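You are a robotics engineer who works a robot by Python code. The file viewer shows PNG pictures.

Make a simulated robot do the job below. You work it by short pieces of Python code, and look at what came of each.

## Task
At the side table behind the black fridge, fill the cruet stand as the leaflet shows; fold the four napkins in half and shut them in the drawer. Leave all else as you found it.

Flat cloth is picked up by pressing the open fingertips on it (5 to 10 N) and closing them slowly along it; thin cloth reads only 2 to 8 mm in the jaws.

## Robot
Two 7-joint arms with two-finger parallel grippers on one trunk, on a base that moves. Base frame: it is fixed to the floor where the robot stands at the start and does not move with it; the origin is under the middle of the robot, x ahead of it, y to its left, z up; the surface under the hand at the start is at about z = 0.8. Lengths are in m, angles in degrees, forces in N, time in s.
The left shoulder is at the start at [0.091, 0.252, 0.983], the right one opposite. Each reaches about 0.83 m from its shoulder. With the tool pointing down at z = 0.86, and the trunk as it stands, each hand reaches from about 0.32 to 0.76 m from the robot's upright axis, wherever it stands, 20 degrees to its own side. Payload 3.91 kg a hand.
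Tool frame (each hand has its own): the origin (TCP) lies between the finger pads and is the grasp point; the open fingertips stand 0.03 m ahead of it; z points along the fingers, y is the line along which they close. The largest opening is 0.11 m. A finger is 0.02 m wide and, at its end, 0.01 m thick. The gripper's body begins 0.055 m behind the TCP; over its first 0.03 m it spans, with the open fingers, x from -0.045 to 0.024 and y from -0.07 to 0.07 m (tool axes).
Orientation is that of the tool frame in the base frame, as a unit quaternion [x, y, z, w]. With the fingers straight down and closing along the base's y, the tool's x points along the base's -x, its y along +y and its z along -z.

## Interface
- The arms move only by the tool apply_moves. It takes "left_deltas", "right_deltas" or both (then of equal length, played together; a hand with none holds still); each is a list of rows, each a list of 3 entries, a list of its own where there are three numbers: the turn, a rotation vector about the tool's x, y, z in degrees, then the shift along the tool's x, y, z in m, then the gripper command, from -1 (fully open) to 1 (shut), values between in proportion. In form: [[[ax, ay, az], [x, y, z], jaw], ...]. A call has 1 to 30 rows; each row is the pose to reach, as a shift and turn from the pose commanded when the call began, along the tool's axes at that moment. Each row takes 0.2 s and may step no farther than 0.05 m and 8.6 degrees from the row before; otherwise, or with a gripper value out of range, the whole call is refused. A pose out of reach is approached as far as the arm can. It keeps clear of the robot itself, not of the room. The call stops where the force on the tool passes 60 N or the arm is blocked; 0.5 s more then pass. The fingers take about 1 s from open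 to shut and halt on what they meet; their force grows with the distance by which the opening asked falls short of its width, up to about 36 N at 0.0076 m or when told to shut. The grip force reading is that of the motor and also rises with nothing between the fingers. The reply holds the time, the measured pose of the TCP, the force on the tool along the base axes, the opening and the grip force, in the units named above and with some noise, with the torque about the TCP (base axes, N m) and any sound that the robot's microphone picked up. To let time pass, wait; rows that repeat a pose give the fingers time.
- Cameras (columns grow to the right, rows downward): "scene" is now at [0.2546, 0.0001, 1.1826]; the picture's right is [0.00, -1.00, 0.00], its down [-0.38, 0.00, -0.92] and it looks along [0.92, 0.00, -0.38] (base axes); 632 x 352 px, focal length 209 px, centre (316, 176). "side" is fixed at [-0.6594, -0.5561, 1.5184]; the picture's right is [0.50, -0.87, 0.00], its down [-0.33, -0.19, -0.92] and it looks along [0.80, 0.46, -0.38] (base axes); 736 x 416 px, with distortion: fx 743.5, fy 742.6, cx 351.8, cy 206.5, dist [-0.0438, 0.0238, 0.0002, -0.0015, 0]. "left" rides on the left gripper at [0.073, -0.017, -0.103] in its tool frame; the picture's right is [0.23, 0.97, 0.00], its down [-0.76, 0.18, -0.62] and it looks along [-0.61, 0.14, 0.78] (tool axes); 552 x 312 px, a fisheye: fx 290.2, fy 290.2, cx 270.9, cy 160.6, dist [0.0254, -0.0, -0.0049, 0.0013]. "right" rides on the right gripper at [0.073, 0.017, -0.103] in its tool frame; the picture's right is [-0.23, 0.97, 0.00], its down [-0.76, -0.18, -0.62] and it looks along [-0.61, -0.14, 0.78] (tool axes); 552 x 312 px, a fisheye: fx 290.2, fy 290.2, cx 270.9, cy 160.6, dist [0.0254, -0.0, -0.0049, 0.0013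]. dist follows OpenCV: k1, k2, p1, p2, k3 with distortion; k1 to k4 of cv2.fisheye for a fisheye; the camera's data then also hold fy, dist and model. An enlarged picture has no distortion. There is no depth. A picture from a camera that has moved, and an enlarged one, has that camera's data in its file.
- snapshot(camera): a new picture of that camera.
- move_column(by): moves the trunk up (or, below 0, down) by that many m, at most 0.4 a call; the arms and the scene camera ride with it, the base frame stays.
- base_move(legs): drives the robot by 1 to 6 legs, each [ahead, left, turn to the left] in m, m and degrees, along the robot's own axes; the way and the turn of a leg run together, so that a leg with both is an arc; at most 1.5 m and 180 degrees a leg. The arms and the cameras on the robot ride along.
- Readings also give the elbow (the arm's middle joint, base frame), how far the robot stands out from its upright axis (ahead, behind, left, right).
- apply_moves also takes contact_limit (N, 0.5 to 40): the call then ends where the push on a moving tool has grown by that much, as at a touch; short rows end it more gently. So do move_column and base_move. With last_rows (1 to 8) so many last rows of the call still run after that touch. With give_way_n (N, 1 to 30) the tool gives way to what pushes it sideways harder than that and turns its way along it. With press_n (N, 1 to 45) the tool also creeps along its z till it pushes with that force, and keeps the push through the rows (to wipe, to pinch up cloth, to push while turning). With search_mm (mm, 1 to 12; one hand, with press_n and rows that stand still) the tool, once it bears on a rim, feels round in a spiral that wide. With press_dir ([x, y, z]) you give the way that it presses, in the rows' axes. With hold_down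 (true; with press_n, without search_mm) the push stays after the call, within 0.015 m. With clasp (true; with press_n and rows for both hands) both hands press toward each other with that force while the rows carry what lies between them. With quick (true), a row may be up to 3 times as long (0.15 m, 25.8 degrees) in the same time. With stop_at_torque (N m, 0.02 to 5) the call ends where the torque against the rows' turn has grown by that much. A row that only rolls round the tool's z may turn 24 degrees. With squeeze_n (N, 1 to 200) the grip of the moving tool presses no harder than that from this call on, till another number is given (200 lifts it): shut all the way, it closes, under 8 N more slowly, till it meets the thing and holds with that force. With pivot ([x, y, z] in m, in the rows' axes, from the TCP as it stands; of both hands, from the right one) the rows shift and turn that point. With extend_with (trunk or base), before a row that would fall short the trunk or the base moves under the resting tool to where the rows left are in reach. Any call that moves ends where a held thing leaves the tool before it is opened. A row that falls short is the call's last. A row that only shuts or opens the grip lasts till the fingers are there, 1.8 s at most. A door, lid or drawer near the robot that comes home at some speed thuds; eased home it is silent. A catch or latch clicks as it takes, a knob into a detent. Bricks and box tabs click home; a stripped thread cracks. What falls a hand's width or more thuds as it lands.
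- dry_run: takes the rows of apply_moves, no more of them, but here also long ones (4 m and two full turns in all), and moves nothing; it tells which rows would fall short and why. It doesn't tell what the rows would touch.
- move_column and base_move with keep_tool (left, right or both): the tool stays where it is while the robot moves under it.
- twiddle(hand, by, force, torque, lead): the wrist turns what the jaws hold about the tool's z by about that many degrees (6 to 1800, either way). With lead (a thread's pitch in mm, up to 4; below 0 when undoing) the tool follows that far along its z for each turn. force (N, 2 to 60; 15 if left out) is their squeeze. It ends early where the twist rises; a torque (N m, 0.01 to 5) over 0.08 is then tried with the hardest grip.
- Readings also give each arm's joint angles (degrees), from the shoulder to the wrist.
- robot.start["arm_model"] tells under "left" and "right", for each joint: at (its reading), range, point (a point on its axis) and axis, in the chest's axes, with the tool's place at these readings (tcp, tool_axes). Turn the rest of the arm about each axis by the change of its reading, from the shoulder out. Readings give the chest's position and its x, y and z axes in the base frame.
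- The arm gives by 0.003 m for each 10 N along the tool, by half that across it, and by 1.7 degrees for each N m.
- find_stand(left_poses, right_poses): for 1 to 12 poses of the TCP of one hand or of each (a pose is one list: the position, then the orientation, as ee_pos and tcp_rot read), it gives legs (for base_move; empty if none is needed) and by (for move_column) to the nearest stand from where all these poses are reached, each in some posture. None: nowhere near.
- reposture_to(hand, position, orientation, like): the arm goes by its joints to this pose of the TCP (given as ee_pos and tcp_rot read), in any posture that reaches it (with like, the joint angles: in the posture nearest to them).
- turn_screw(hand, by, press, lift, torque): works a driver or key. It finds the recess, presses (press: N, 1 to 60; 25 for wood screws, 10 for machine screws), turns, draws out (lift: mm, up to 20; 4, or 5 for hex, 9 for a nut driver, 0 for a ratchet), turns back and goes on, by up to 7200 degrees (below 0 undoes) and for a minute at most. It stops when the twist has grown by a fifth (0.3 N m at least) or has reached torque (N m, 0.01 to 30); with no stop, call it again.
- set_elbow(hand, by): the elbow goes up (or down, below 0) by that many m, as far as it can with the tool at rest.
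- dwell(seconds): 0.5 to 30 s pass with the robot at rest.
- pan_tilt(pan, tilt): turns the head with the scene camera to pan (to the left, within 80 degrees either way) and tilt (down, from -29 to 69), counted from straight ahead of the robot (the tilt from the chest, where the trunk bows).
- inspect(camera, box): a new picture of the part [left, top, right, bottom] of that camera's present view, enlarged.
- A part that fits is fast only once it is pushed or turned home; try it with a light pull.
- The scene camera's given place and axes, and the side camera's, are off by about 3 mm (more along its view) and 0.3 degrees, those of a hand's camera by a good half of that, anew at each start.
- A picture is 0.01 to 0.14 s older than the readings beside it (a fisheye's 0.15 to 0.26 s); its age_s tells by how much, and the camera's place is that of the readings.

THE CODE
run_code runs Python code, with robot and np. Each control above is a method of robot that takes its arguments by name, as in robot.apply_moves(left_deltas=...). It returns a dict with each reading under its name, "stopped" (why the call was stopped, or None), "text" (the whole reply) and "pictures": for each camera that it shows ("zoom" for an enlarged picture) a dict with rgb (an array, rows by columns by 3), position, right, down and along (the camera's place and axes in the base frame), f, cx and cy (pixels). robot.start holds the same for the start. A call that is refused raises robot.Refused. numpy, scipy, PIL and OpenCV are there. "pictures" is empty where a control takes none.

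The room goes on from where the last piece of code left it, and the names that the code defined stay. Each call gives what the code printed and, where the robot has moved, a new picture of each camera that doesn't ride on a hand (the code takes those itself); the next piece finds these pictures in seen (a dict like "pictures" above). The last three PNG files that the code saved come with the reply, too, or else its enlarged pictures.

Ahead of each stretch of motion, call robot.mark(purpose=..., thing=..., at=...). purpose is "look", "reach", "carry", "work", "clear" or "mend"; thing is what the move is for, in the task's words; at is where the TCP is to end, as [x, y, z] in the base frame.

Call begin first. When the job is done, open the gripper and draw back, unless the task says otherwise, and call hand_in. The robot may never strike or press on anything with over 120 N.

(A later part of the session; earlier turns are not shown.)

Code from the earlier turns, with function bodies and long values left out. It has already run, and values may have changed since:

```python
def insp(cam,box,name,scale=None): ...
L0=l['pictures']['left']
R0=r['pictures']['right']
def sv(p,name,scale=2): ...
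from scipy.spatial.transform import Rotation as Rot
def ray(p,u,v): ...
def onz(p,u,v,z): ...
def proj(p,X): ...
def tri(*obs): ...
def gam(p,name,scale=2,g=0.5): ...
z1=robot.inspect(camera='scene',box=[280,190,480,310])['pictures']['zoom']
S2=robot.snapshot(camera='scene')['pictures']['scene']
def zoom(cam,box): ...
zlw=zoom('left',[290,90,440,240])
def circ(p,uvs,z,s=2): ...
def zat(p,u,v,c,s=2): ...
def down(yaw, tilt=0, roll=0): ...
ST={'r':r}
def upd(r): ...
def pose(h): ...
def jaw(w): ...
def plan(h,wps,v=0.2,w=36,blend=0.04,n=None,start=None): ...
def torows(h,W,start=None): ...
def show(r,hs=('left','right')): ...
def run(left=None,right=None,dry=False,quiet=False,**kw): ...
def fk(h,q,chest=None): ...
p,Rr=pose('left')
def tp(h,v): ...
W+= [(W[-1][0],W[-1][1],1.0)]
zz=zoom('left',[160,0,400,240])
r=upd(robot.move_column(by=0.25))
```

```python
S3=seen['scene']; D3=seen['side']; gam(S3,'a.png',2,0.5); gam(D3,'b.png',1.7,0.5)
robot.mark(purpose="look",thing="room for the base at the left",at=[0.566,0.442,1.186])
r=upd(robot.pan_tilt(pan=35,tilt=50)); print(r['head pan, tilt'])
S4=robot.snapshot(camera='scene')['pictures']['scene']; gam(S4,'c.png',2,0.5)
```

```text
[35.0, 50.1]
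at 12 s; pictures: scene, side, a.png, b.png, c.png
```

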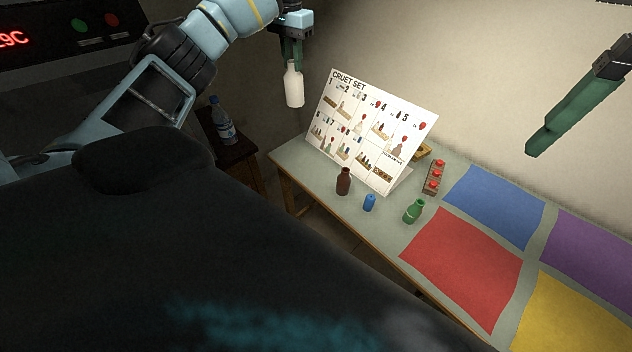

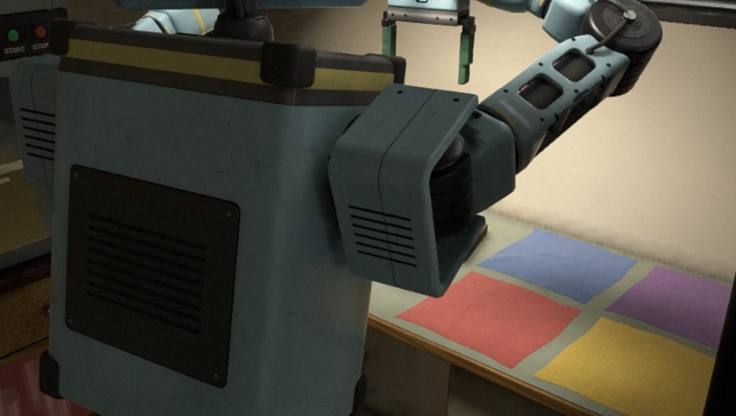

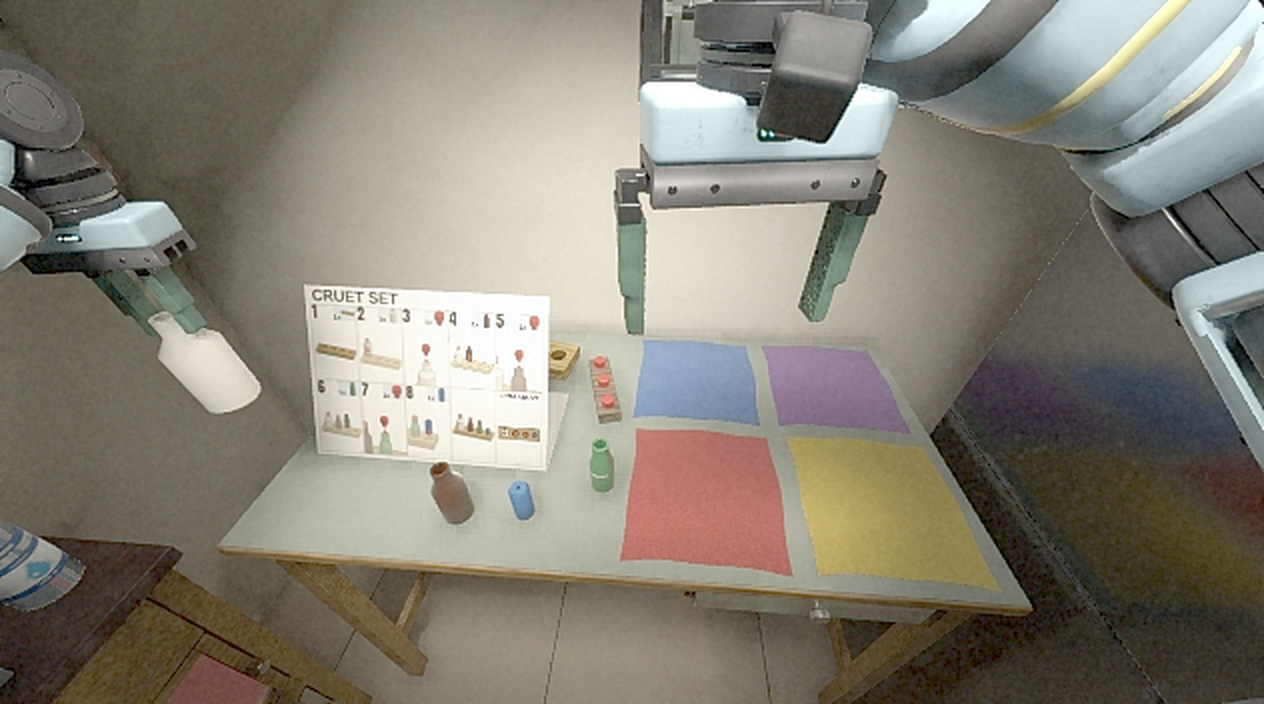

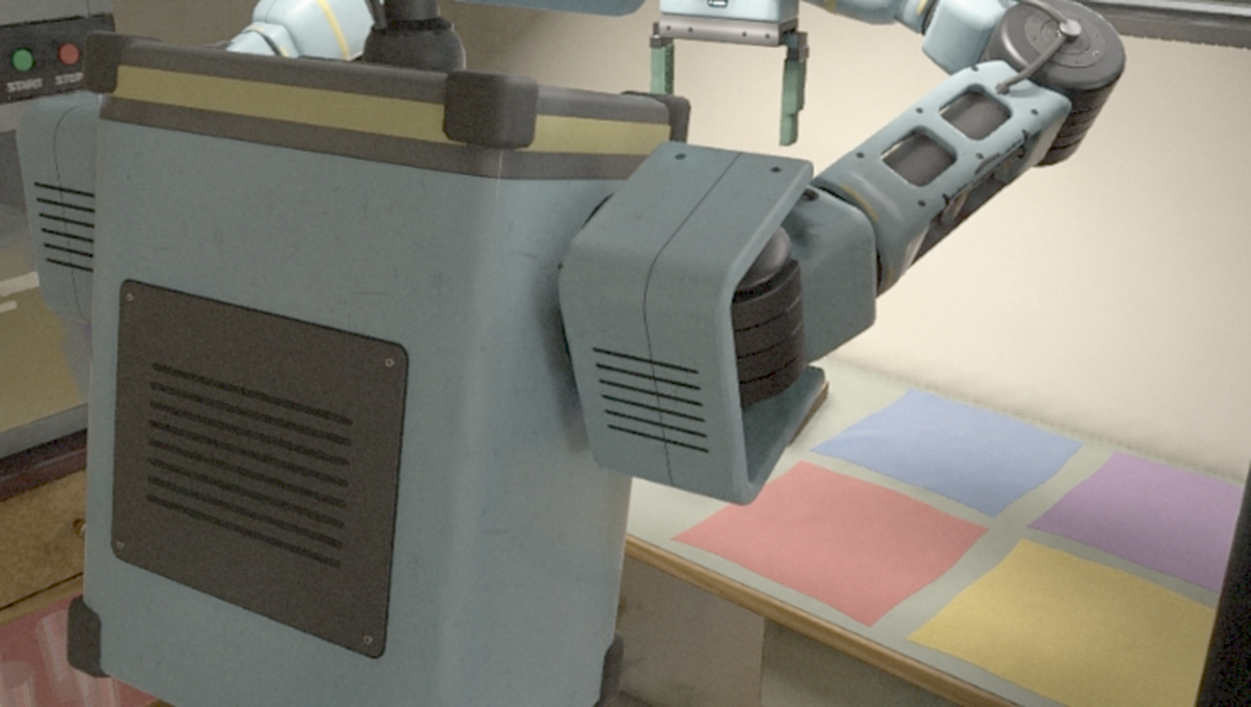

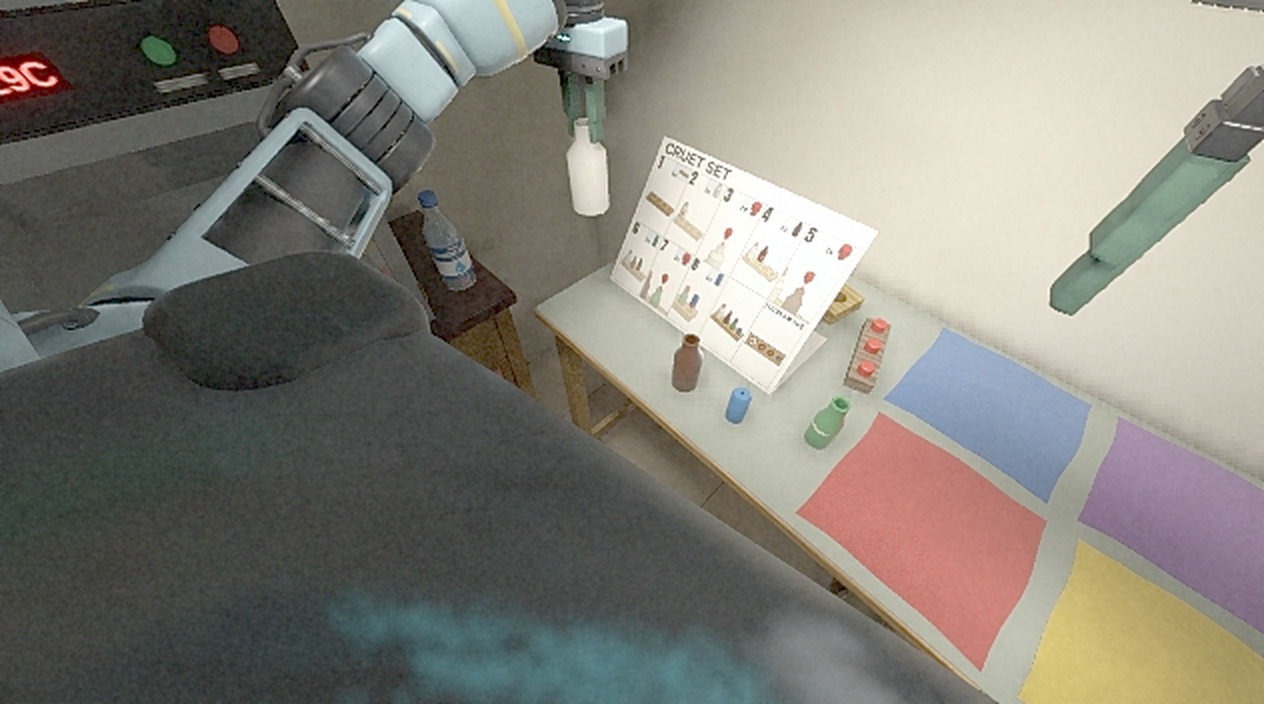

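```python
TH=np.radians(-11.8); ea=np.array([np.cos(TH),np.sin(TH),0]); eb=np.array([-np.sin(TH),np.cos(TH),0])
def ab(X): X=np.array(X,float); return np.array([X[:2]@ea[:2],X[:2]@eb[:2]]+([X[2]] if len(X)>2 else []))
def xy(a,b,z=0): return a*ea+b*eb+np.array([0,0,z])
print('table corners',[ab(onz(S3,u/2,v/2,0.8)) for u,v in[(220,545),(1031,607),(872,338)]])
X,e=tri((S3,180/2,549/2),(L0,972/2,248/2),(S4,515/2,294/2)); print('sideboard corner',ab(X),e)
print('sideboard edge',ab(onz(S3,50/2,680/2,X[2])),ab(onz(S4,440/2,335/2,X[2])),ab(onz(D3,40/1.7,470/1.7,X[2])))
print('machine start btn',ab(tri((S4,159/2,50/2),(D3,23/1.7,59/1.7))[0]),'stop',ab(tri((S4,223/2,39/2),(D3,68/1.7,54/1.7))[0]))
print('water bottle',ab(onz(S4,460/2,283/2,X[2])))
print('fridge floor',ab([0.3254,-0.6485]),ab([0.2552,-0.6362]))
def onb(p,u,v,b):
    o,d=ray(p,u,v); return ab(o+d*(b-o@eb)/(d@eb))
print('fridge edge in side',onb(D3,1251/1.7,455/1.7,-0.57),onb(D3,1200/1.7,700/1.7,-0.57))
print('fridge back edge',onb(S3,945/2,410/2,-0.57),onb(S3,1090/2,205/2,-0.57))
print('legs',ab(onz(S3,420/2,675/2,0)),ab([0.3206,-0.539]))
c=np.array(ST['r']['chest position']);C=np.array(ST['r']['chest axes']).T
def ony(p,u,v,y):
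    o,d=ray(p,u,v); return o+d*(y-o[1])/d[1]
for nm,uv,y in [('top front',(688,100),-0.18),('top back',(497,75),-0.18),('bot front',(620,650),-0.18),('bot front2',(612,700),-0.18),('bot back left',(75,665),0.18),('top back left',(90,35),0.18)]:
    X=ony(D3,uv[0]/1.7,uv[1]/1.7,y); print(nm,X,C.T@(X-c))
print('knob',ab(tri((z1,645/2,345/2),(R0,267/2,87/2),(S3,820/2,612/2))[0]))
print('drawer bl',ab(tri((z1,190/2,578/2),(S2,744/2,630/2),(S3,696/2,606/2))[0]),'br',ab(tri((z1,882/2,218/2),(S2,1128/2,656/2))[0]))
for nm,X in dict(h1=[0.948,0.25],h2=[0.92,0.185],h3=[0.892,0.125],h4=[0.867,0.066],TL=[0.765,0.43],TR=[0.696,0.05],brown=[0.522,0.222],blue=[0.509,0.117],green=[0.548,-0.011],s1=[0.705,-0.0335],s3=[0.827,-0.0246]).items(): print(nm,ab(X))
```

```text
table corners [array([0.3799, 0.6694, 0.8   ]), array([ 0.396 , -0.5085,  0.8   ]), array([ 1.0058, -0.5086,  0.8   ])]
sideboard corner [0.372  0.73   0.7922] [0.0023, 0.0115, 0.0094]
sideboard edge [0.2084 0.7439 0.7922] [0.1997 0.7431 0.7922] [0.0315 0.7438 0.7922]
machine start btn [0.0913 0.732  1.2896] stop [0.1453 0.7358 1.2884]
water bottle [0.3071 0.8597 0.7922]
fridge floor [ 0.4511 -0.5683] [ 0.3799 -0.5706]
fridge edge in side [ 0.0094 -0.57    1.2727] [ 0.0191 -0.57    1.1384]
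fridge back edge [ 0.7668 -0.57    0.8006] [ 0.7614 -0.57    1.2224]
legs [0.4086 0.6325 0.    ] [ 0.424 -0.462]
top front [ 0.1141 -0.18    1.3475] [ 0.0853 -0.1801  0.1262]
top back [-0.1133 -0.18    1.3997] [-0.148  -0.1801  0.1272]
bot front [ 0.0244 -0.18    0.9538] [ 0.0842 -0.1801 -0.2776]
bot front2 [ 0.0127 -0.18    0.916 ] [ 0.0811 -0.1801 -0.3171]
bot back left [-0.1765  0.18    0.9344] [-0.1076  0.1799 -0.3406]
top back left [-0.077   0.18    1.3899] [-0.1104  0.1799  0.1257]
knob [ 0.3953 -0.2509  0.7094]
drawer bl [ 0.415  -0.0658  0.642 ] br [ 0.3713 -0.3182  0.7839]
h1 [0.8768 0.4386]
h2 [0.8627 0.3692]
h3 [0.8476 0.3048]
h4 [0.8352 0.2419]
TL [0.6609 0.5774]
TR [0.6711 0.1913]
brown [0.4656 0.3241]
blue [0.4743 0.2186]
green [0.5387 0.1013]
s1 [0.697  0.1114]
s3 [0.8146 0.145 ]
at 12 s; pictures: none, as the robot has not moved
```

```python
TH=np.radians(-11.0); ea=np.array([np.cos(TH),np.sin(TH),0]); eb=np.array([-np.sin(TH),np.cos(TH),0])
W=plan('right',[([0.36,-0.17,1.2],down(65),jaw(0.045))],v=0.2,w=38)
run(right=W,dry=True)
robot.mark(purpose="reach",thing="first stopper",at=[0.36,-0.17,1.2])
r=run(right=W); print(r['stands out'])
R1=robot.snapshot(camera='right')['pictures']['right']; gam(R1,'a.png',2.4,0.5)
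```

```text
every row is in reach
t=14.5 stopped=None base=[0.0001, 0.0003, 0.1]
 right: p=[0.3599, -0.1702, 1.201] yaw=64.8 z=[-0.003  0.001 -1.   ] F=[0.1, 0.1, -0.1] T=[-0.01, 0.03, 0.0] open=0.044 g=0.1 elbow=[0.2751, -0.457, 1.3148] q=[118.4, 43.0, -79.8, 118.6, -69.4, 102.4, -166.0]
  >> right joints allow a turn about the tool's z of: [360.0, -10.0]
[0.61, 0.28, 0.54, 0.53]
at 15 s; pictures: scene, side, a.png
```

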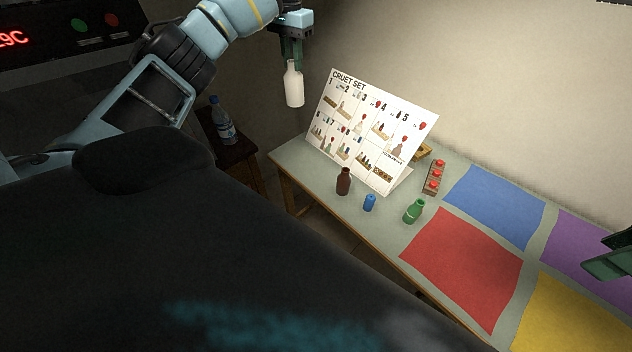

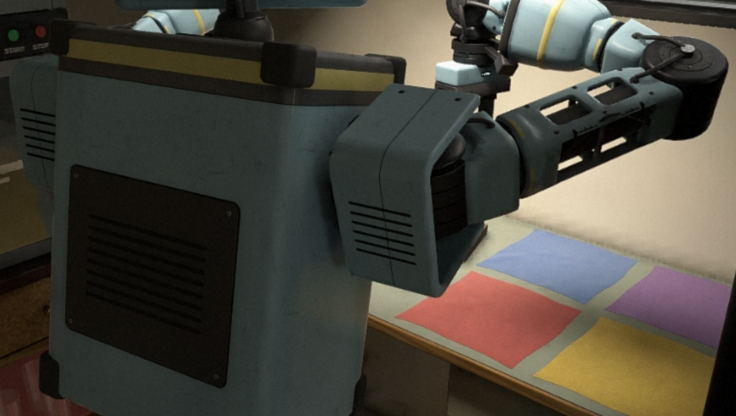

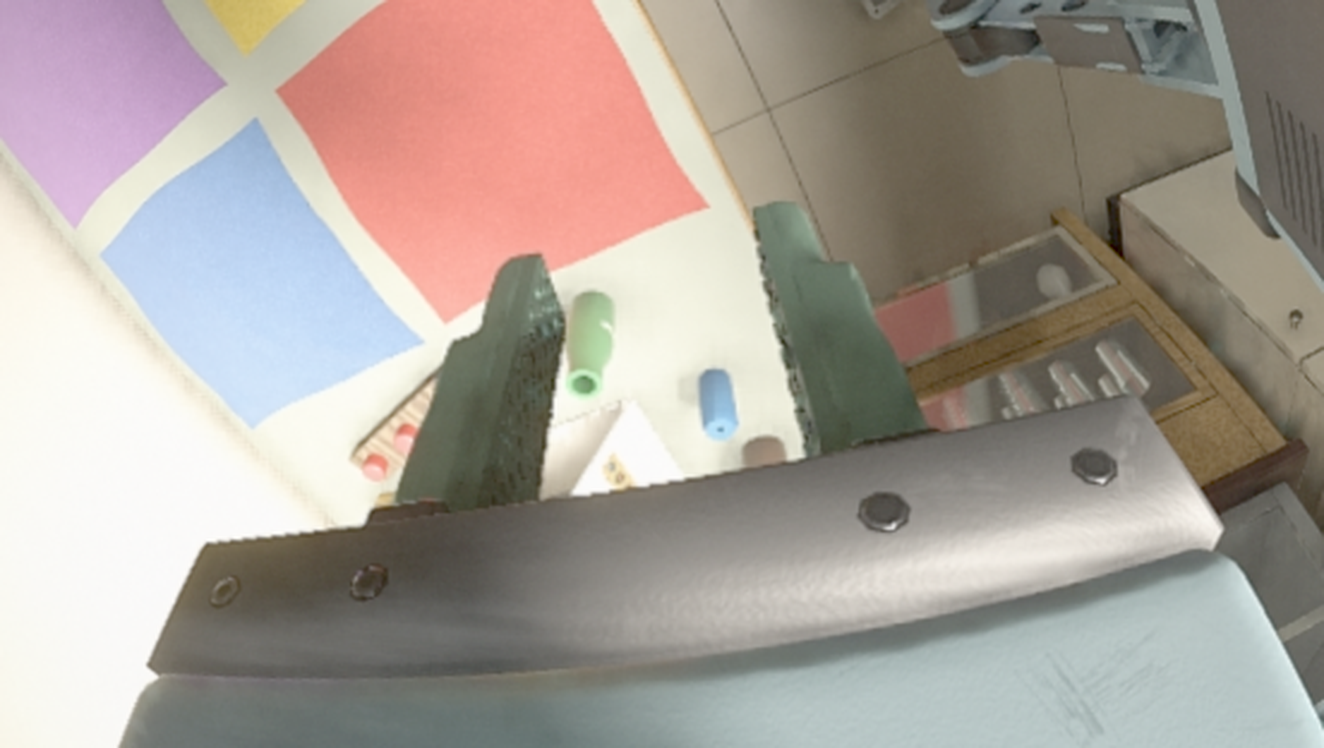

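```python
zq=zoom('right',[330,0,552,110]); gam(zq,'a.png',2.2,0.5)
print({k:(v if k!='rgb' else v.shape) for k,v in zq.items()})
for z in (0,0.1,0.2,0.3): print(z,onz(R1,880/2.4,15/2.4,z))
for y in (-0.08,0.0,0.08): print(y,ony(R1,935/2.4,25/2.4,y),ony(R1,965/2.4,72/2.4,y),ony(R1,1215/2.4,95/2.4,y))
print('floor top edge',[onz(R1,u,0,0.1) for u in (300,340,380,420,460,500)])
print('right cam',R1['position'])
```

```text
{'position': array([ 0.3131, -0.2297,  1.3049]), 'right': array([-0.7857,  0.6186,  0.0024]), 'down': array([0.4849, 0.6136, 0.6232]), 'along': array([ 0.384 ,  0.4908, -0.782 ]), 'f': 380.3, 'cx': -79.4, 'cy': 490.0, 'age_s': 0.218, 'rgb': (552, 552, 3)}
0 [0.0813 0.1659 0.    ]
0.1 [0.0991 0.1356 0.1   ]
0.2 [0.1168 0.1052 0.2   ]
0.3 [0.1346 0.0749 0.3   ]
-0.08 [ 0.2126 -0.08    0.8893] [ 0.2303 -0.08    0.9714] [ 0.1746 -0.08    1.0995]
0.0 [0.1588 0.     0.6673] [0.1861 0.     0.7931] [0.1006 0.     0.9897]
0.08 [0.1051 0.08   0.4452] [0.1418 0.08   0.6149] [0.0267 0.08   0.88  ]
floor top edge [array([ 0.3117, -0.0406,  0.1   ]), array([0.1792, 0.0521, 0.1   ]), array([0.0354, 0.1434, 0.1   ]), array([-0.1251,  0.2357,  0.1   ]), array([-0.3098,  0.332 ,  0.1   ]), array([-0.5301,  0.4363,  0.1   ])]
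right cam [ 0.3131 -0.2297  1.3049]
at 15 s; pictures: a.png
```

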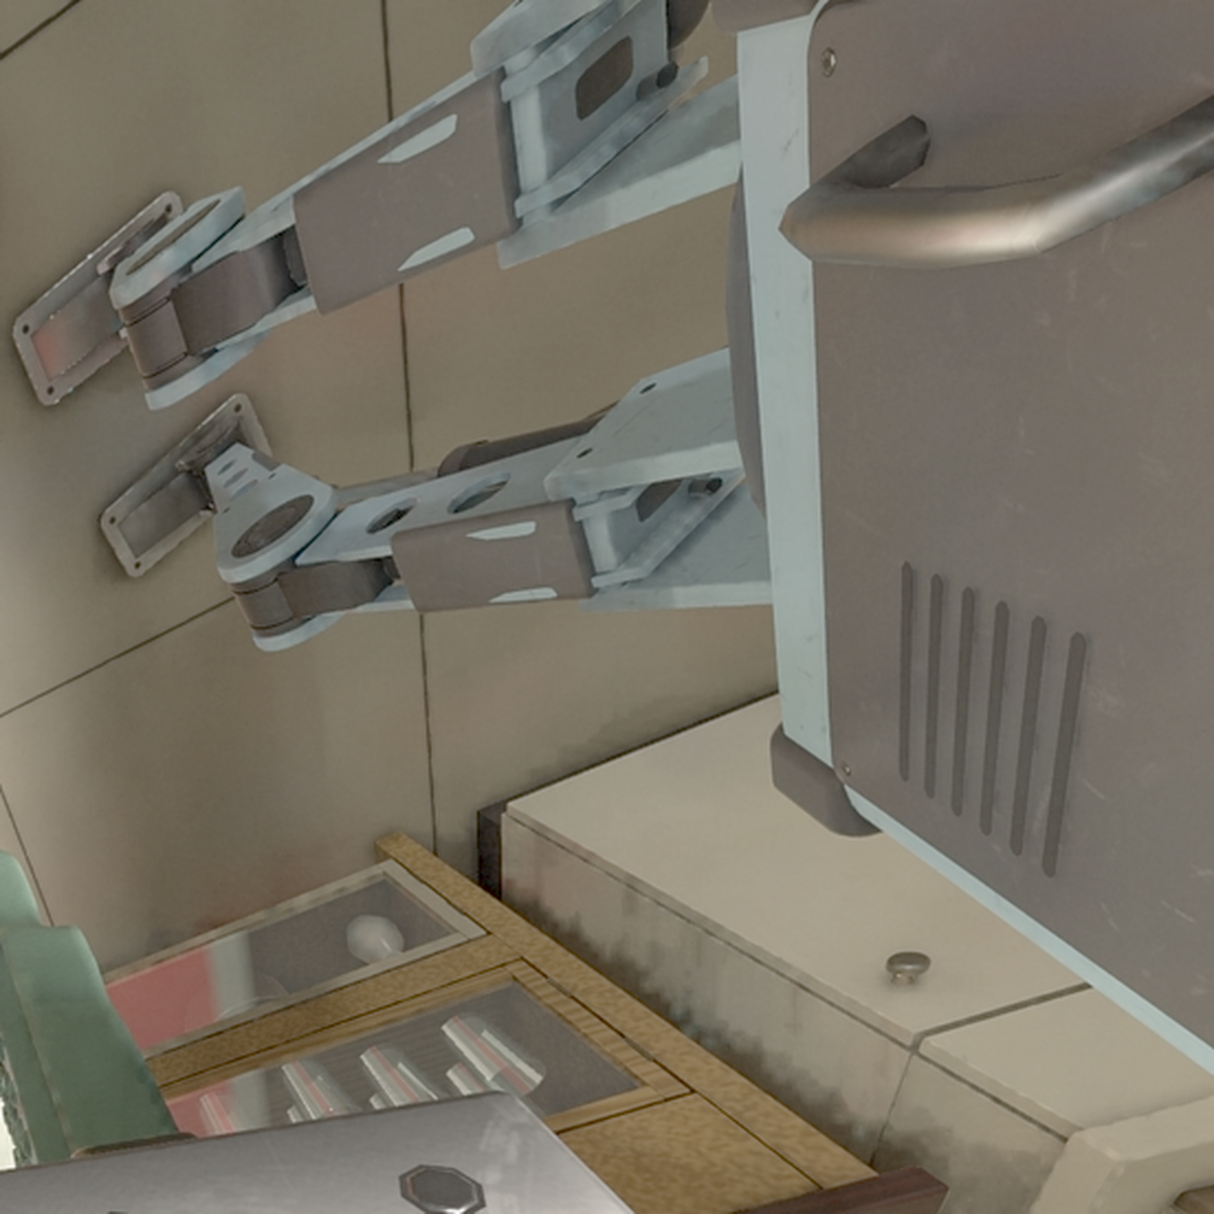

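```python
from scipy.optimize import least_squares
def sym(uvR,uvL,s=2.2):
    f=lambda X:np.r_[proj(zq,[X[0],-X[1],X[2]])[0]-np.array(uvR)/s,proj(zq,X)[0]-np.array(uvL)/s]
    o=least_squares(f,[0.1,0.1,0.5]); return o.x,np.abs(o.fun).max().round(1)
print('knee front',sym((140,350),(248,612)))
print('thigh plate low',sym((305,252),(405,573)))
print('thigh plate top',sym((507,155),(580,548)))
print('hip plate',sym((502,265),(548,492)))
print('toes',onz(zq,15/2.2,325/2.2,0.01),onz(zq,48/2.2,403/2.2,0.01),onz(zq,102/2.2,515/2.2,0.01),onz(zq,135/2.2,575/2.2,0.01),onz(zq,240/2.2,395/2.2,0.01))
print('torso low corner',sym((722,25),(775,770)))
print('handle', ony(zq,790/2.2,225/2.2,-0.06),ony(zq,790/2.2,225/2.2,-0.1))
```

```text
knee front (array([0.104 , 0.1107, 0.4734]), np.float64(0.3))
thigh plate low (array([0.0352, 0.1075, 0.5942]), np.float64(0.4))
thigh plate top (array([-0.0047,  0.102 ,  0.7149]), np.float64(0.4))
hip plate (array([0.0038, 0.0607, 0.7117]), np.float64(0.0))
toes [ 0.0907 -0.1537  0.01  ] [ 0.095 -0.068  0.01 ] [0.0951 0.075  0.01  ] [0.0909 0.1634 0.01  ] [-0.0898  0.068   0.01  ]
torso low corner (array([0.0526, 0.1368, 0.9231]), np.float64(1.0))
handle [ 0.015  -0.06    0.8899] [ 0.0852 -0.1     0.9877]
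at 15 s; pictures: none, as the robot has not moved
```

```python
W=plan('left',[([0.51,0.27,1.262],down(0),None)],v=0.2)
run(left=W,dry=True)
print(xy(0.27,0.22))
```

```text
every row is in reach
[0.307  0.1644 0.    ]
at 15 s; pictures: scene, side
```

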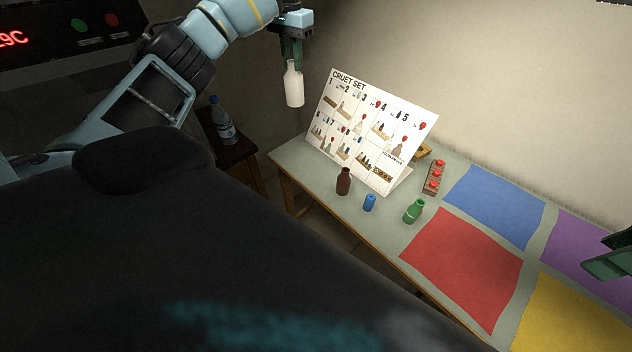

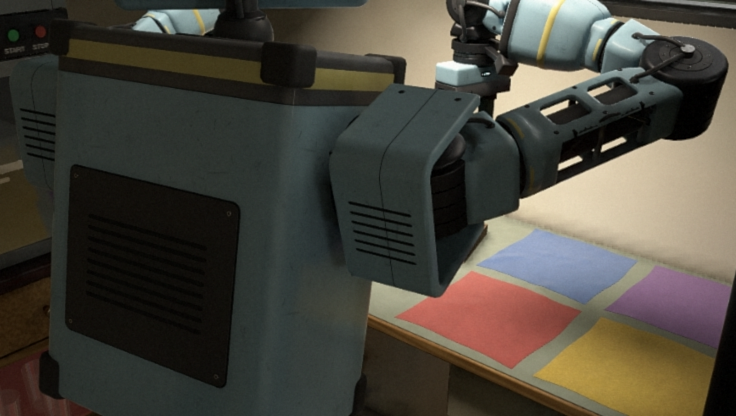

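```python
def legto(a,b,hd):
    x,y,h=ST['r']['robot x, y, heading']; T=xy(a,b); dh=hd+np.degrees(TH)-h
    d=Rot.from_euler('z',-(h+dh/2),degrees=True).apply(T-np.array([x,y,0]))
    k=1 if abs(dh)<1e-3 else np.radians(dh/2)/np.sin(np.radians(dh/2))
    return [float(d[0]*k),float(d[1]*k),float(dh)]
def where():
    r=ST['r'];x,y,h=r['robot x, y, heading']
    print('axis',ab([x,y]),'hd',round(h-np.degrees(TH),1),'chest',ab(r['chest position']),'out',r['stands out'])
    for s in('left','right'):
        t,_,P=fk(s,r[s+'_joint angles']); print(' ',s,'tcp',ab(r[s+'_ee_pos']),'sh',ab(P[1]),'el',ab(P[3]),'wr',ab(P[5]))
robot.mark(purpose="carry",thing="white bottle",at=[0.948,0.25,0.943])
r=run(left=W); where()
print(legto(0.27,0.22,-3))
```

```text
t=16.4 stopped=None base=[0.0, 0.0003, 0.1]
 left: p=[0.5099, 0.2694, 1.2611] yaw=0.1 z=[-0.004  0.006 -1.   ] F=[-0.1, -0.2, -1.6] T=[0.02, -0.02, -0.01] open=0.0258 g=36.0 elbow=[0.2848, 0.4392, 1.327] q=[120.3, 39.1, -80.1, 79.0, 100.1, -113.2, 43.2]
  >> left joints allow a turn about the tool's z of: [210.0, -130.0]
axis [-0.0001  0.0003] hd 11.1 chest [0.0032 0.0007 1.2427] out [0.56, 0.28, 0.51, 0.53]
  left tcp [0.4491 0.3617 1.2611] sh [-0.0257  0.2518  1.2383] el [0.1963 0.4854 1.3267] wr [0.4497 0.3608 1.4511]
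  right tcp [ 0.3859 -0.0984  1.2006] sh [ 0.0705 -0.2429  1.2383] el [ 0.3561 -0.397   1.3178] wr [ 0.386  -0.0985  1.3904]
[0.28562017415479696, 0.20058931230587373, -14.1]
at 16 s; pictures: scene, side
```

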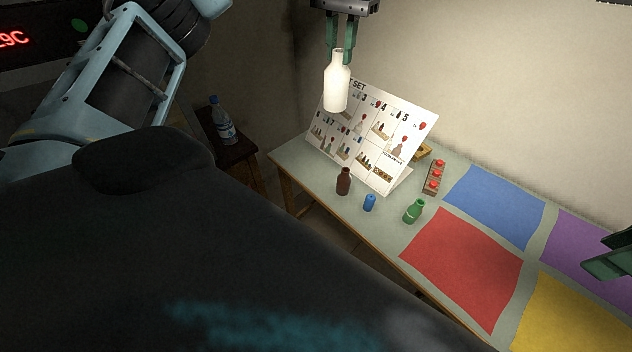

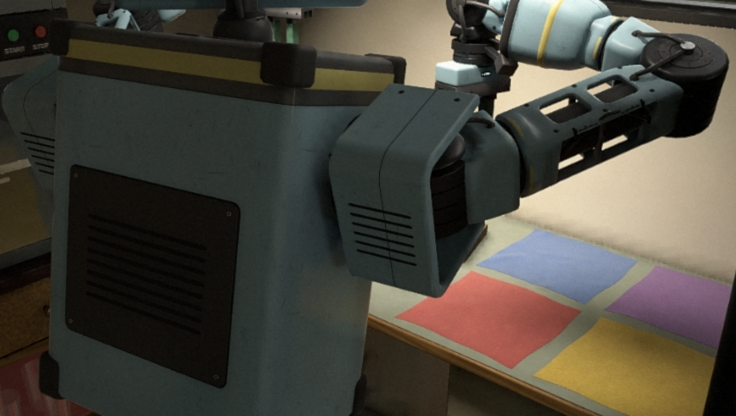

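```python
r=upd(robot.base_move(legs=[legto(0.27,0.22,-3)])); show(r); where()
L1=robot.snapshot(camera='left')['pictures']['left']; gam(L1,'a.png',2.4,0.7)
```

```text
t=19.1 stopped=None base=[0.3081, 0.1638, -13.7]
 left: p=[0.8687, 0.3053, 1.2607] yaw=-13.7 z=[-0.003  0.006 -1.   ] F=[0.1, -0.2, -1.8] T=[0.02, 0.01, 0.0] open=0.0258 g=36.1 elbow=[0.6899, 0.5229, 1.3271] q=[120.2, 39.1, -80.1, 78.9, 100.0, -113.2, 43.1]
 right: p=[0.6179, -0.0862, 1.2004] yaw=51.1 z=[-0.001  0.002 -1.   ] F=[0.0, 0.1, -0.2] T=[-0.01, 0.01, 0.01] open=0.044 g=0.0 elbow=[0.465, -0.345, 1.3181] q=[119.3, 43.1, -80.9, 118.6, -69.1, 101.6, -166.3]
axis [0.2712 0.2196] hd -2.7 chest [0.2749 0.2206 1.2429] out [0.56, 0.28, 0.51, 0.52]
  left tcp [0.7945 0.4654 1.2607] sh [0.3066 0.4714 1.2384] el [0.5781 0.6453 1.3261] wr [0.7952 0.4644 1.4501]
  right tcp [0.623  0.0333 1.2004] sh [ 0.2821 -0.0321  1.2386] el [ 0.5228 -0.2498  1.318 ] wr [0.6231 0.0331 1.3904]
at 19 s; pictures: scene, side, a.png
```

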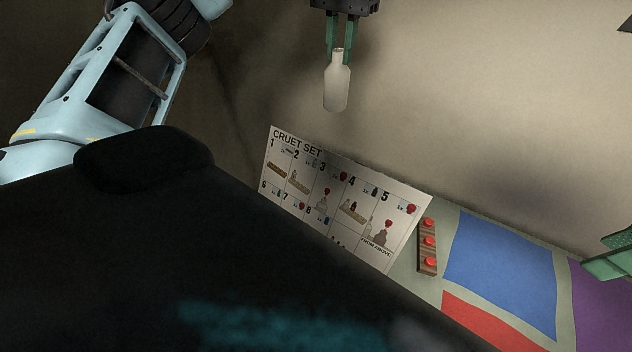

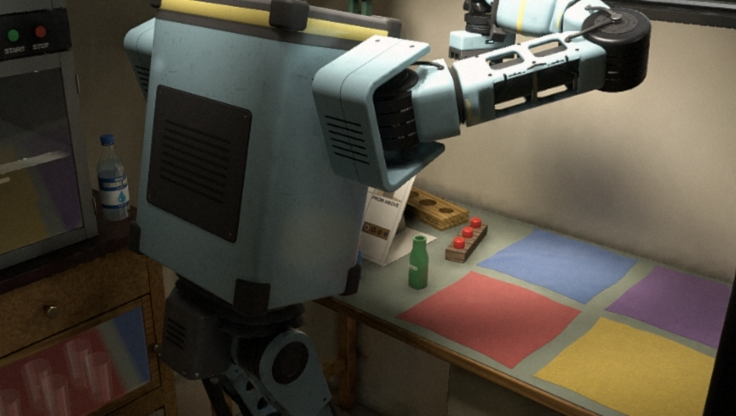

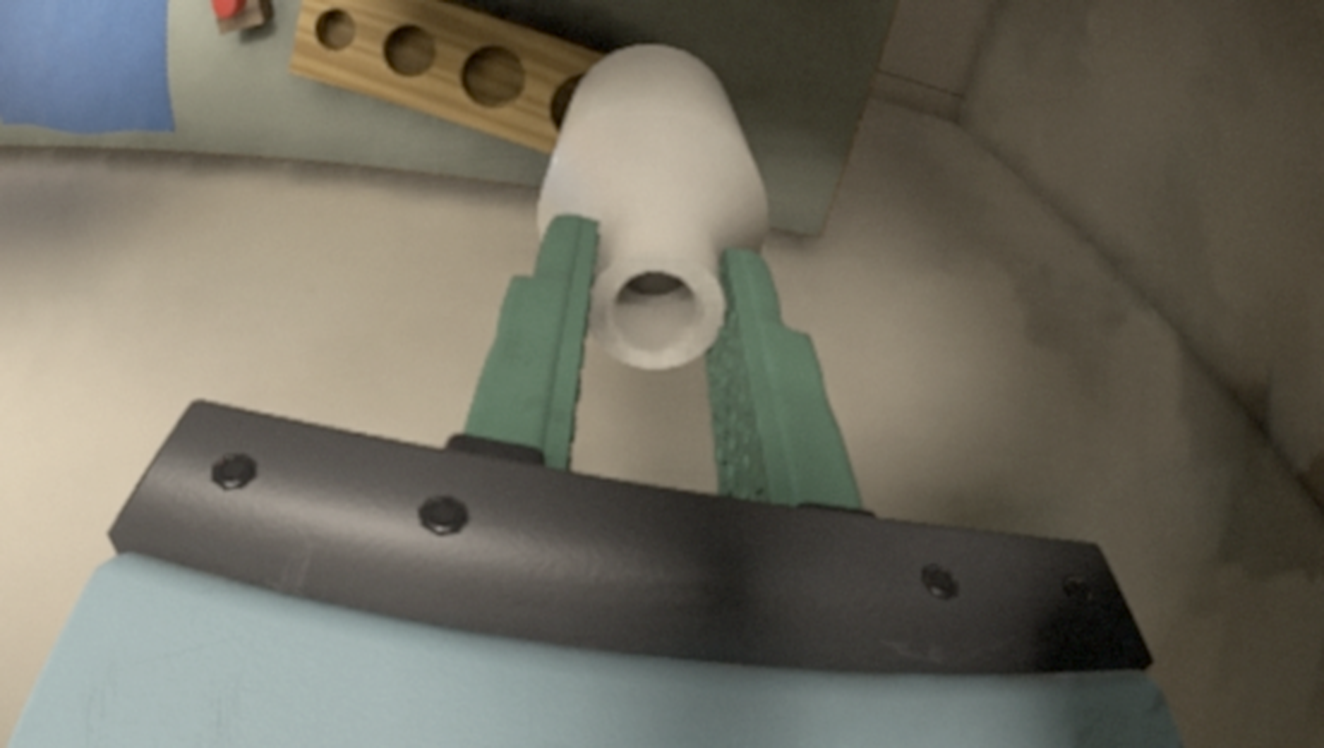

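```python
zh=zoom('left',[115,0,255,75]); gam(zh,'a.png',2,0.7)
```

```text
at 19 s; pictures: a.png
```

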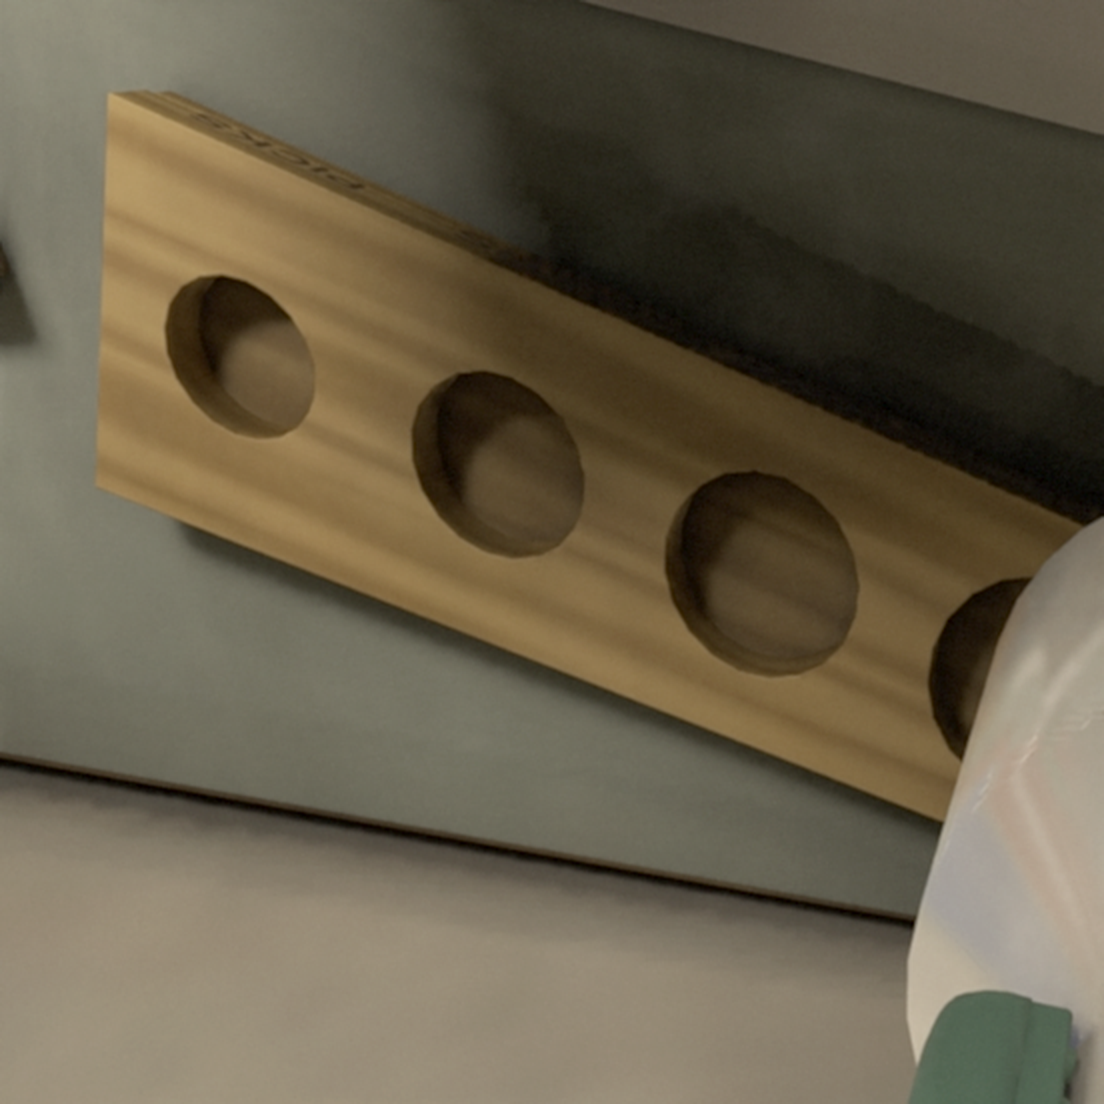

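```python
Hs=[[(165,325),(222,275),(290,315),(315,380),(265,438),(195,400)],[(412,440),(480,371),(555,408),(584,485),(520,557),(445,520)],[(666,555),(750,471),(830,512),(858,595),(775,676),(700,640)],[(1028,579),(970,598),(940,635),(930,680),(938,725),(960,757)]]
for Hh in Hs:
    c=circ(zh,Hh,0.8307); print(c,ab(c[0]))
print('wall',ab(onz(zh,0,758/2,0.8)),ab(onz(zh,910/2,920/2,0.8)))
print(ab(onz(zh,108/2,95/2,0.8307)),onz(zh,108/2,95/2,0.8307),onz(zh,96/2,485/2,0.8307))
```

```text
(array([0.8615, 0.0632]), np.float64(0.0178), 0.0003) [0.8337 0.2264]
(array([0.8867, 0.1223]), np.float64(0.0218), 0.0002) [0.8471 0.2892]
(array([0.9142, 0.1868]), np.float64(0.0257), 0.0001) [0.8618 0.3578]
(array([0.9446, 0.2579]), np.float64(0.0289), 0.0003) [0.878  0.4334]
wall [0.9626 0.1269 0.8   ] [0.9644 0.4022 0.8   ]
[0.7836 0.2034 0.8307] [0.808  0.0501 0.8307] [0.8899 0.0154 0.8307]
at 19 s; pictures: none, as the robot has not moved
```

```python
H1=np.array([0.9449,0.2587])
W=plan('left',[([0.925,0.272,1.14],down(-13.7),None),([H1[0],H1[1],1.03],down(-13.7),None),([H1[0],H1[1],0.988],down(-13.7),None)],v=0.17)
run(left=W,dry=True)
robot.mark(purpose="carry",thing="white bottle",at=[0.945,0.259,0.943])
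r=run(left=W); where()
zz=zoom('left',[200,0,340,100]); gam(zz,'a.png',2,0.6)
```

```text
every row is in reach
t=21.8 stopped=None base=[0.3083, 0.1639, -13.7]
 left: p=[0.9447, 0.258, 0.9887] yaw=-13.7 z=[ 0.001 -0.006 -1.   ] F=[-0.2, -0.2, -1.6] T=[0.02, -0.02, 0.0] open=0.0258 g=35.7 elbow=[0.7181, 0.466, 1.213] q=[98.2, 29.5, -92.7, 63.5, 88.8, -83.6, 34.2]
  >> left joints allow a turn about the tool's z of: [200.0, -130.0]
axis [0.2714 0.2197] hd -2.7 chest [0.2744 0.2203 1.2427] out [0.65, 0.28, 0.46, 0.53]
  left tcp [0.8781 0.4335 0.9887] sh [0.3062 0.4711 1.2383] el [0.6159 0.5938 1.2125] wr [0.8777 0.4343 1.1784]
  right tcp [0.6224 0.0329 1.201 ] sh [ 0.2816 -0.0324  1.2383] el [ 0.5222 -0.2501  1.318 ] wr [0.6224 0.0327 1.3907]
at 22 s; pictures: scene, side, a.png
```

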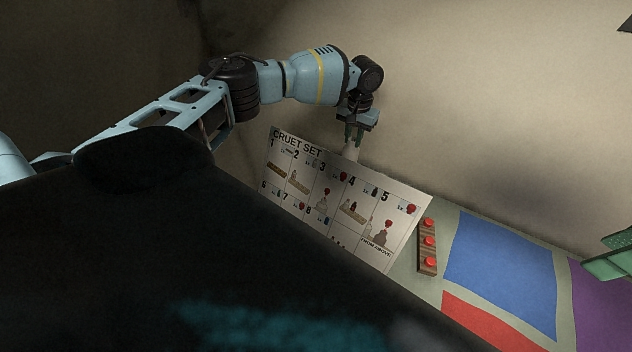

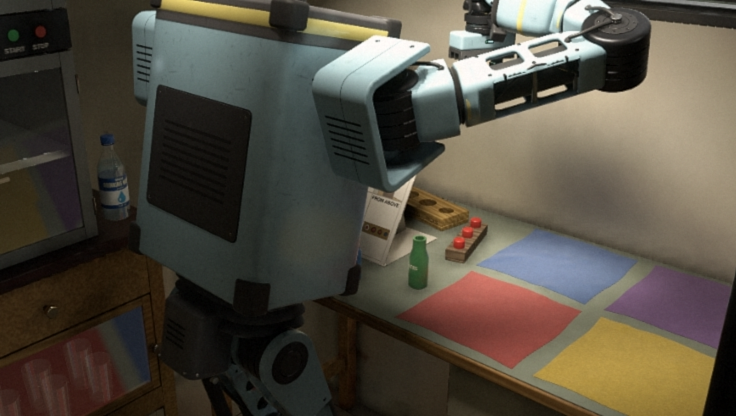

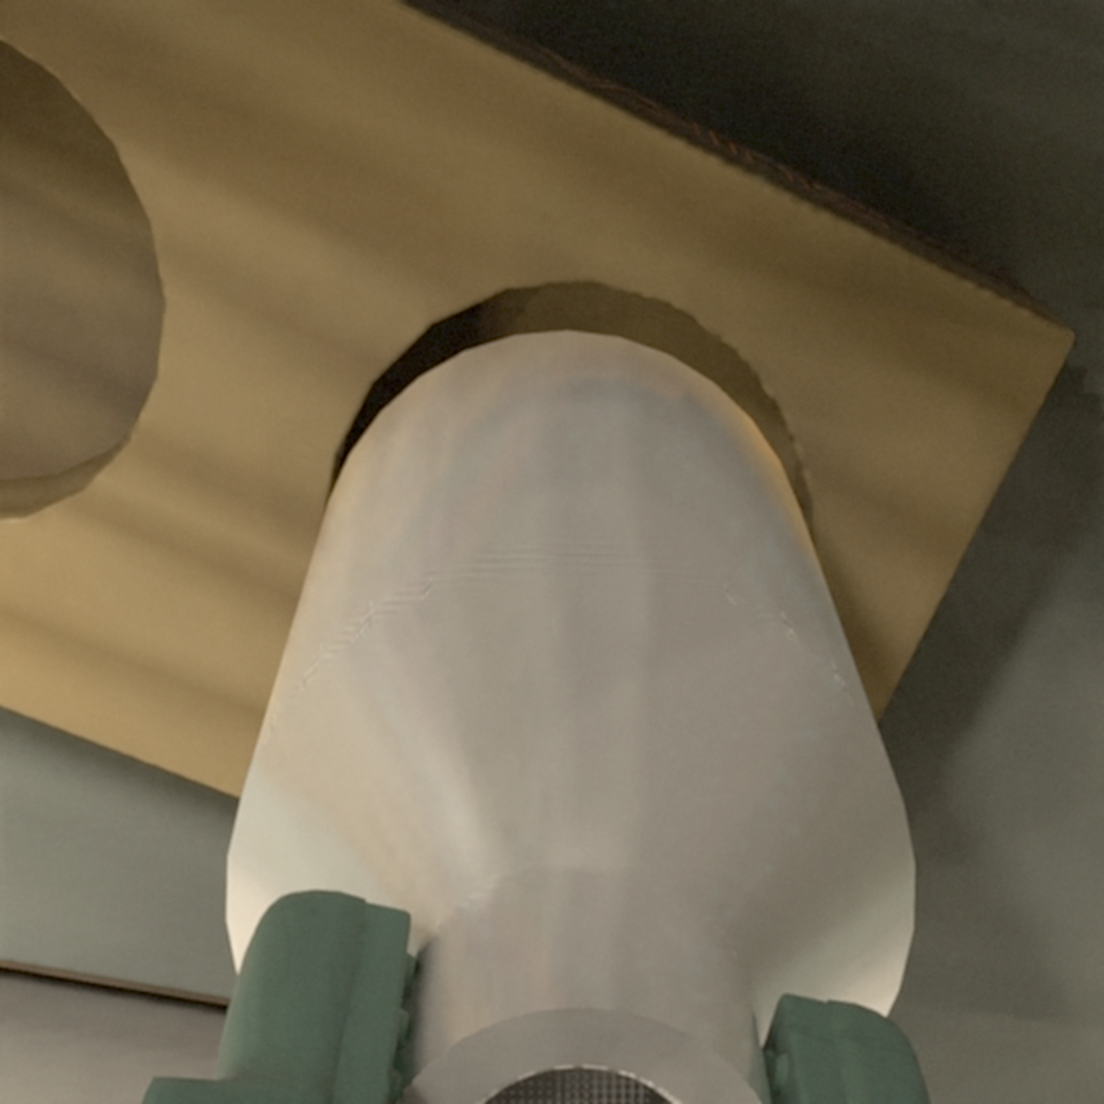

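```python
hc=circ(zz,[(337,452),(372,385),(432,325),(505,289),(590,281),(675,305),(745,360),(790,435),(812,520)],0.8307)
bc=circ(zz,[(345,462),(385,405),(465,350),(565,330),(660,350),(730,398),(785,470)],0.853)
print(hc,bc,pose('left')[0],tp('left',[0,0,0.1357]))
print('h2',circ(zz,[(0,40),(65,85),(130,175),(163,295),(150,400),(85,490)],0.8307))
print('corner',onz(zz,1075/2,335/2,0.8307))
```

```text
(array([0.9451, 0.2582]), np.float64(0.0301), 0.0002) (array([0.9445, 0.2576]), np.float64(0.0286), 0.0001) [0.9447 0.258  0.9887] [0.9449 0.2572 0.853 ]
h2 (array([0.9148, 0.1857]), np.float64(0.0262), 0.0001)
corner [0.9212 0.3173 0.8307]
at 22 s; pictures: none, as the robot has not moved
```

```python
W=plan('left',[([0.9453,0.2582,0.975],down(-13.7),None),([0.9453,0.2582,0.936],None,None)],n=8,blend=0.003)
r=run(left=W,contact_limit=4); where()
```

```text
t=24.4 stopped=stopped in row 7 (left hand): the force on the tool changed by as much as was asked; the commanded pose now lies on the row's line, as far along as the tool got base=[0.3083, 0.1639, -13.7]
 left: p=[0.9454, 0.2586, 0.9481] yaw=-13.6 z=[-0.004  0.002 -1.   ] F=[-0.1, 0.0, -1.6] T=[0.0, -0.01, 0.0] open=0.0258 g=36.5 elbow=[0.717, 0.457, 1.195] q=[95.0, 27.9, -94.6, 60.4, 88.1, -79.8, 33.1]
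  >> left joints allow a turn about the tool's z of: [200.0, -140.0]
  >> stopped in row 7 (left hand): the force on the tool changed by as much as was asked; the commanded pose now lies on the row's line, as far along as the tool got
axis [0.2714 0.2197] hd -2.7 chest [0.2742 0.2204 1.2431] out [0.65, 0.28, 0.45, 0.53]
  left tcp [0.8787 0.4342 0.9481] sh [0.306  0.4711 1.2387] el [0.6169 0.5853 1.1949] wr [0.8793 0.4333 1.1378]
  right tcp [0.6224 0.0329 1.2009] sh [ 0.2814 -0.0323  1.2387] el [ 0.5221 -0.2501  1.3183] wr [0.6227 0.0325 1.3911]
at 24 s; pictures: scene, side
```

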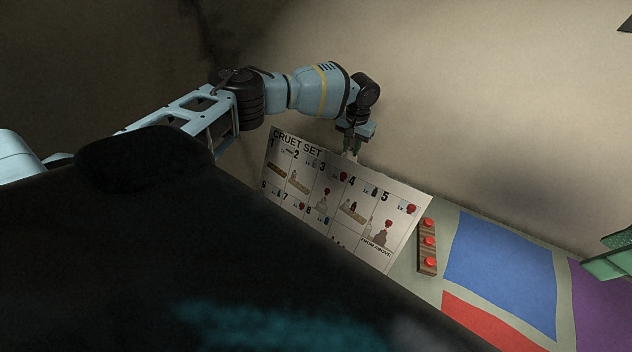

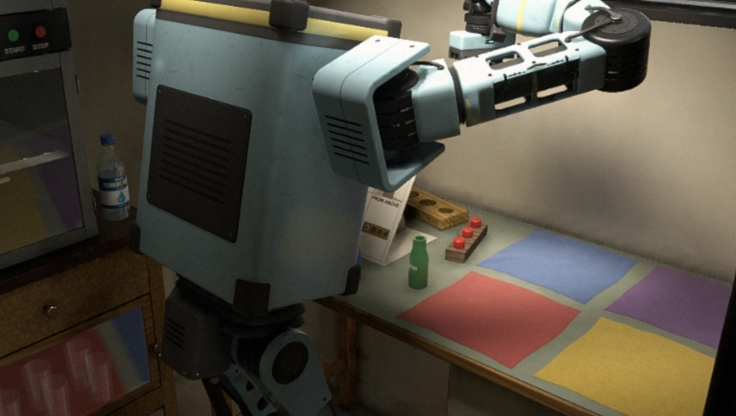

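```python
for z in (0.815,0.812,0.809,0.806):
    print(z,[np.linalg.norm(onz(zh,u/2,v/2,z)[:2]-c).round(4) for (u,v),c in [((200,325),[0.8615,0.0632]),((222,385),[0.8615,0.0632]),((437,440),[0.8867,0.1223]),((682,560),[0.9142,0.1868])]])
zz=zoom('left',[130,0,370,200]); gam(zz,'a.png',2,0.6)
```

```text
0.815 [np.float64(0.0161), np.float64(0.0163), np.float64(0.0208), np.float64(0.0252)]
0.812 [np.float64(0.0173), np.float64(0.0178), np.float64(0.0218), np.float64(0.0259)]
0.809 [np.float64(0.0186), np.float64(0.0192), np.float64(0.0228), np.float64(0.0267)]
0.806 [np.float64(0.0199), np.float64(0.0206), np.float64(0.0239), np.float64(0.0275)]
at 24 s; pictures: a.png
```

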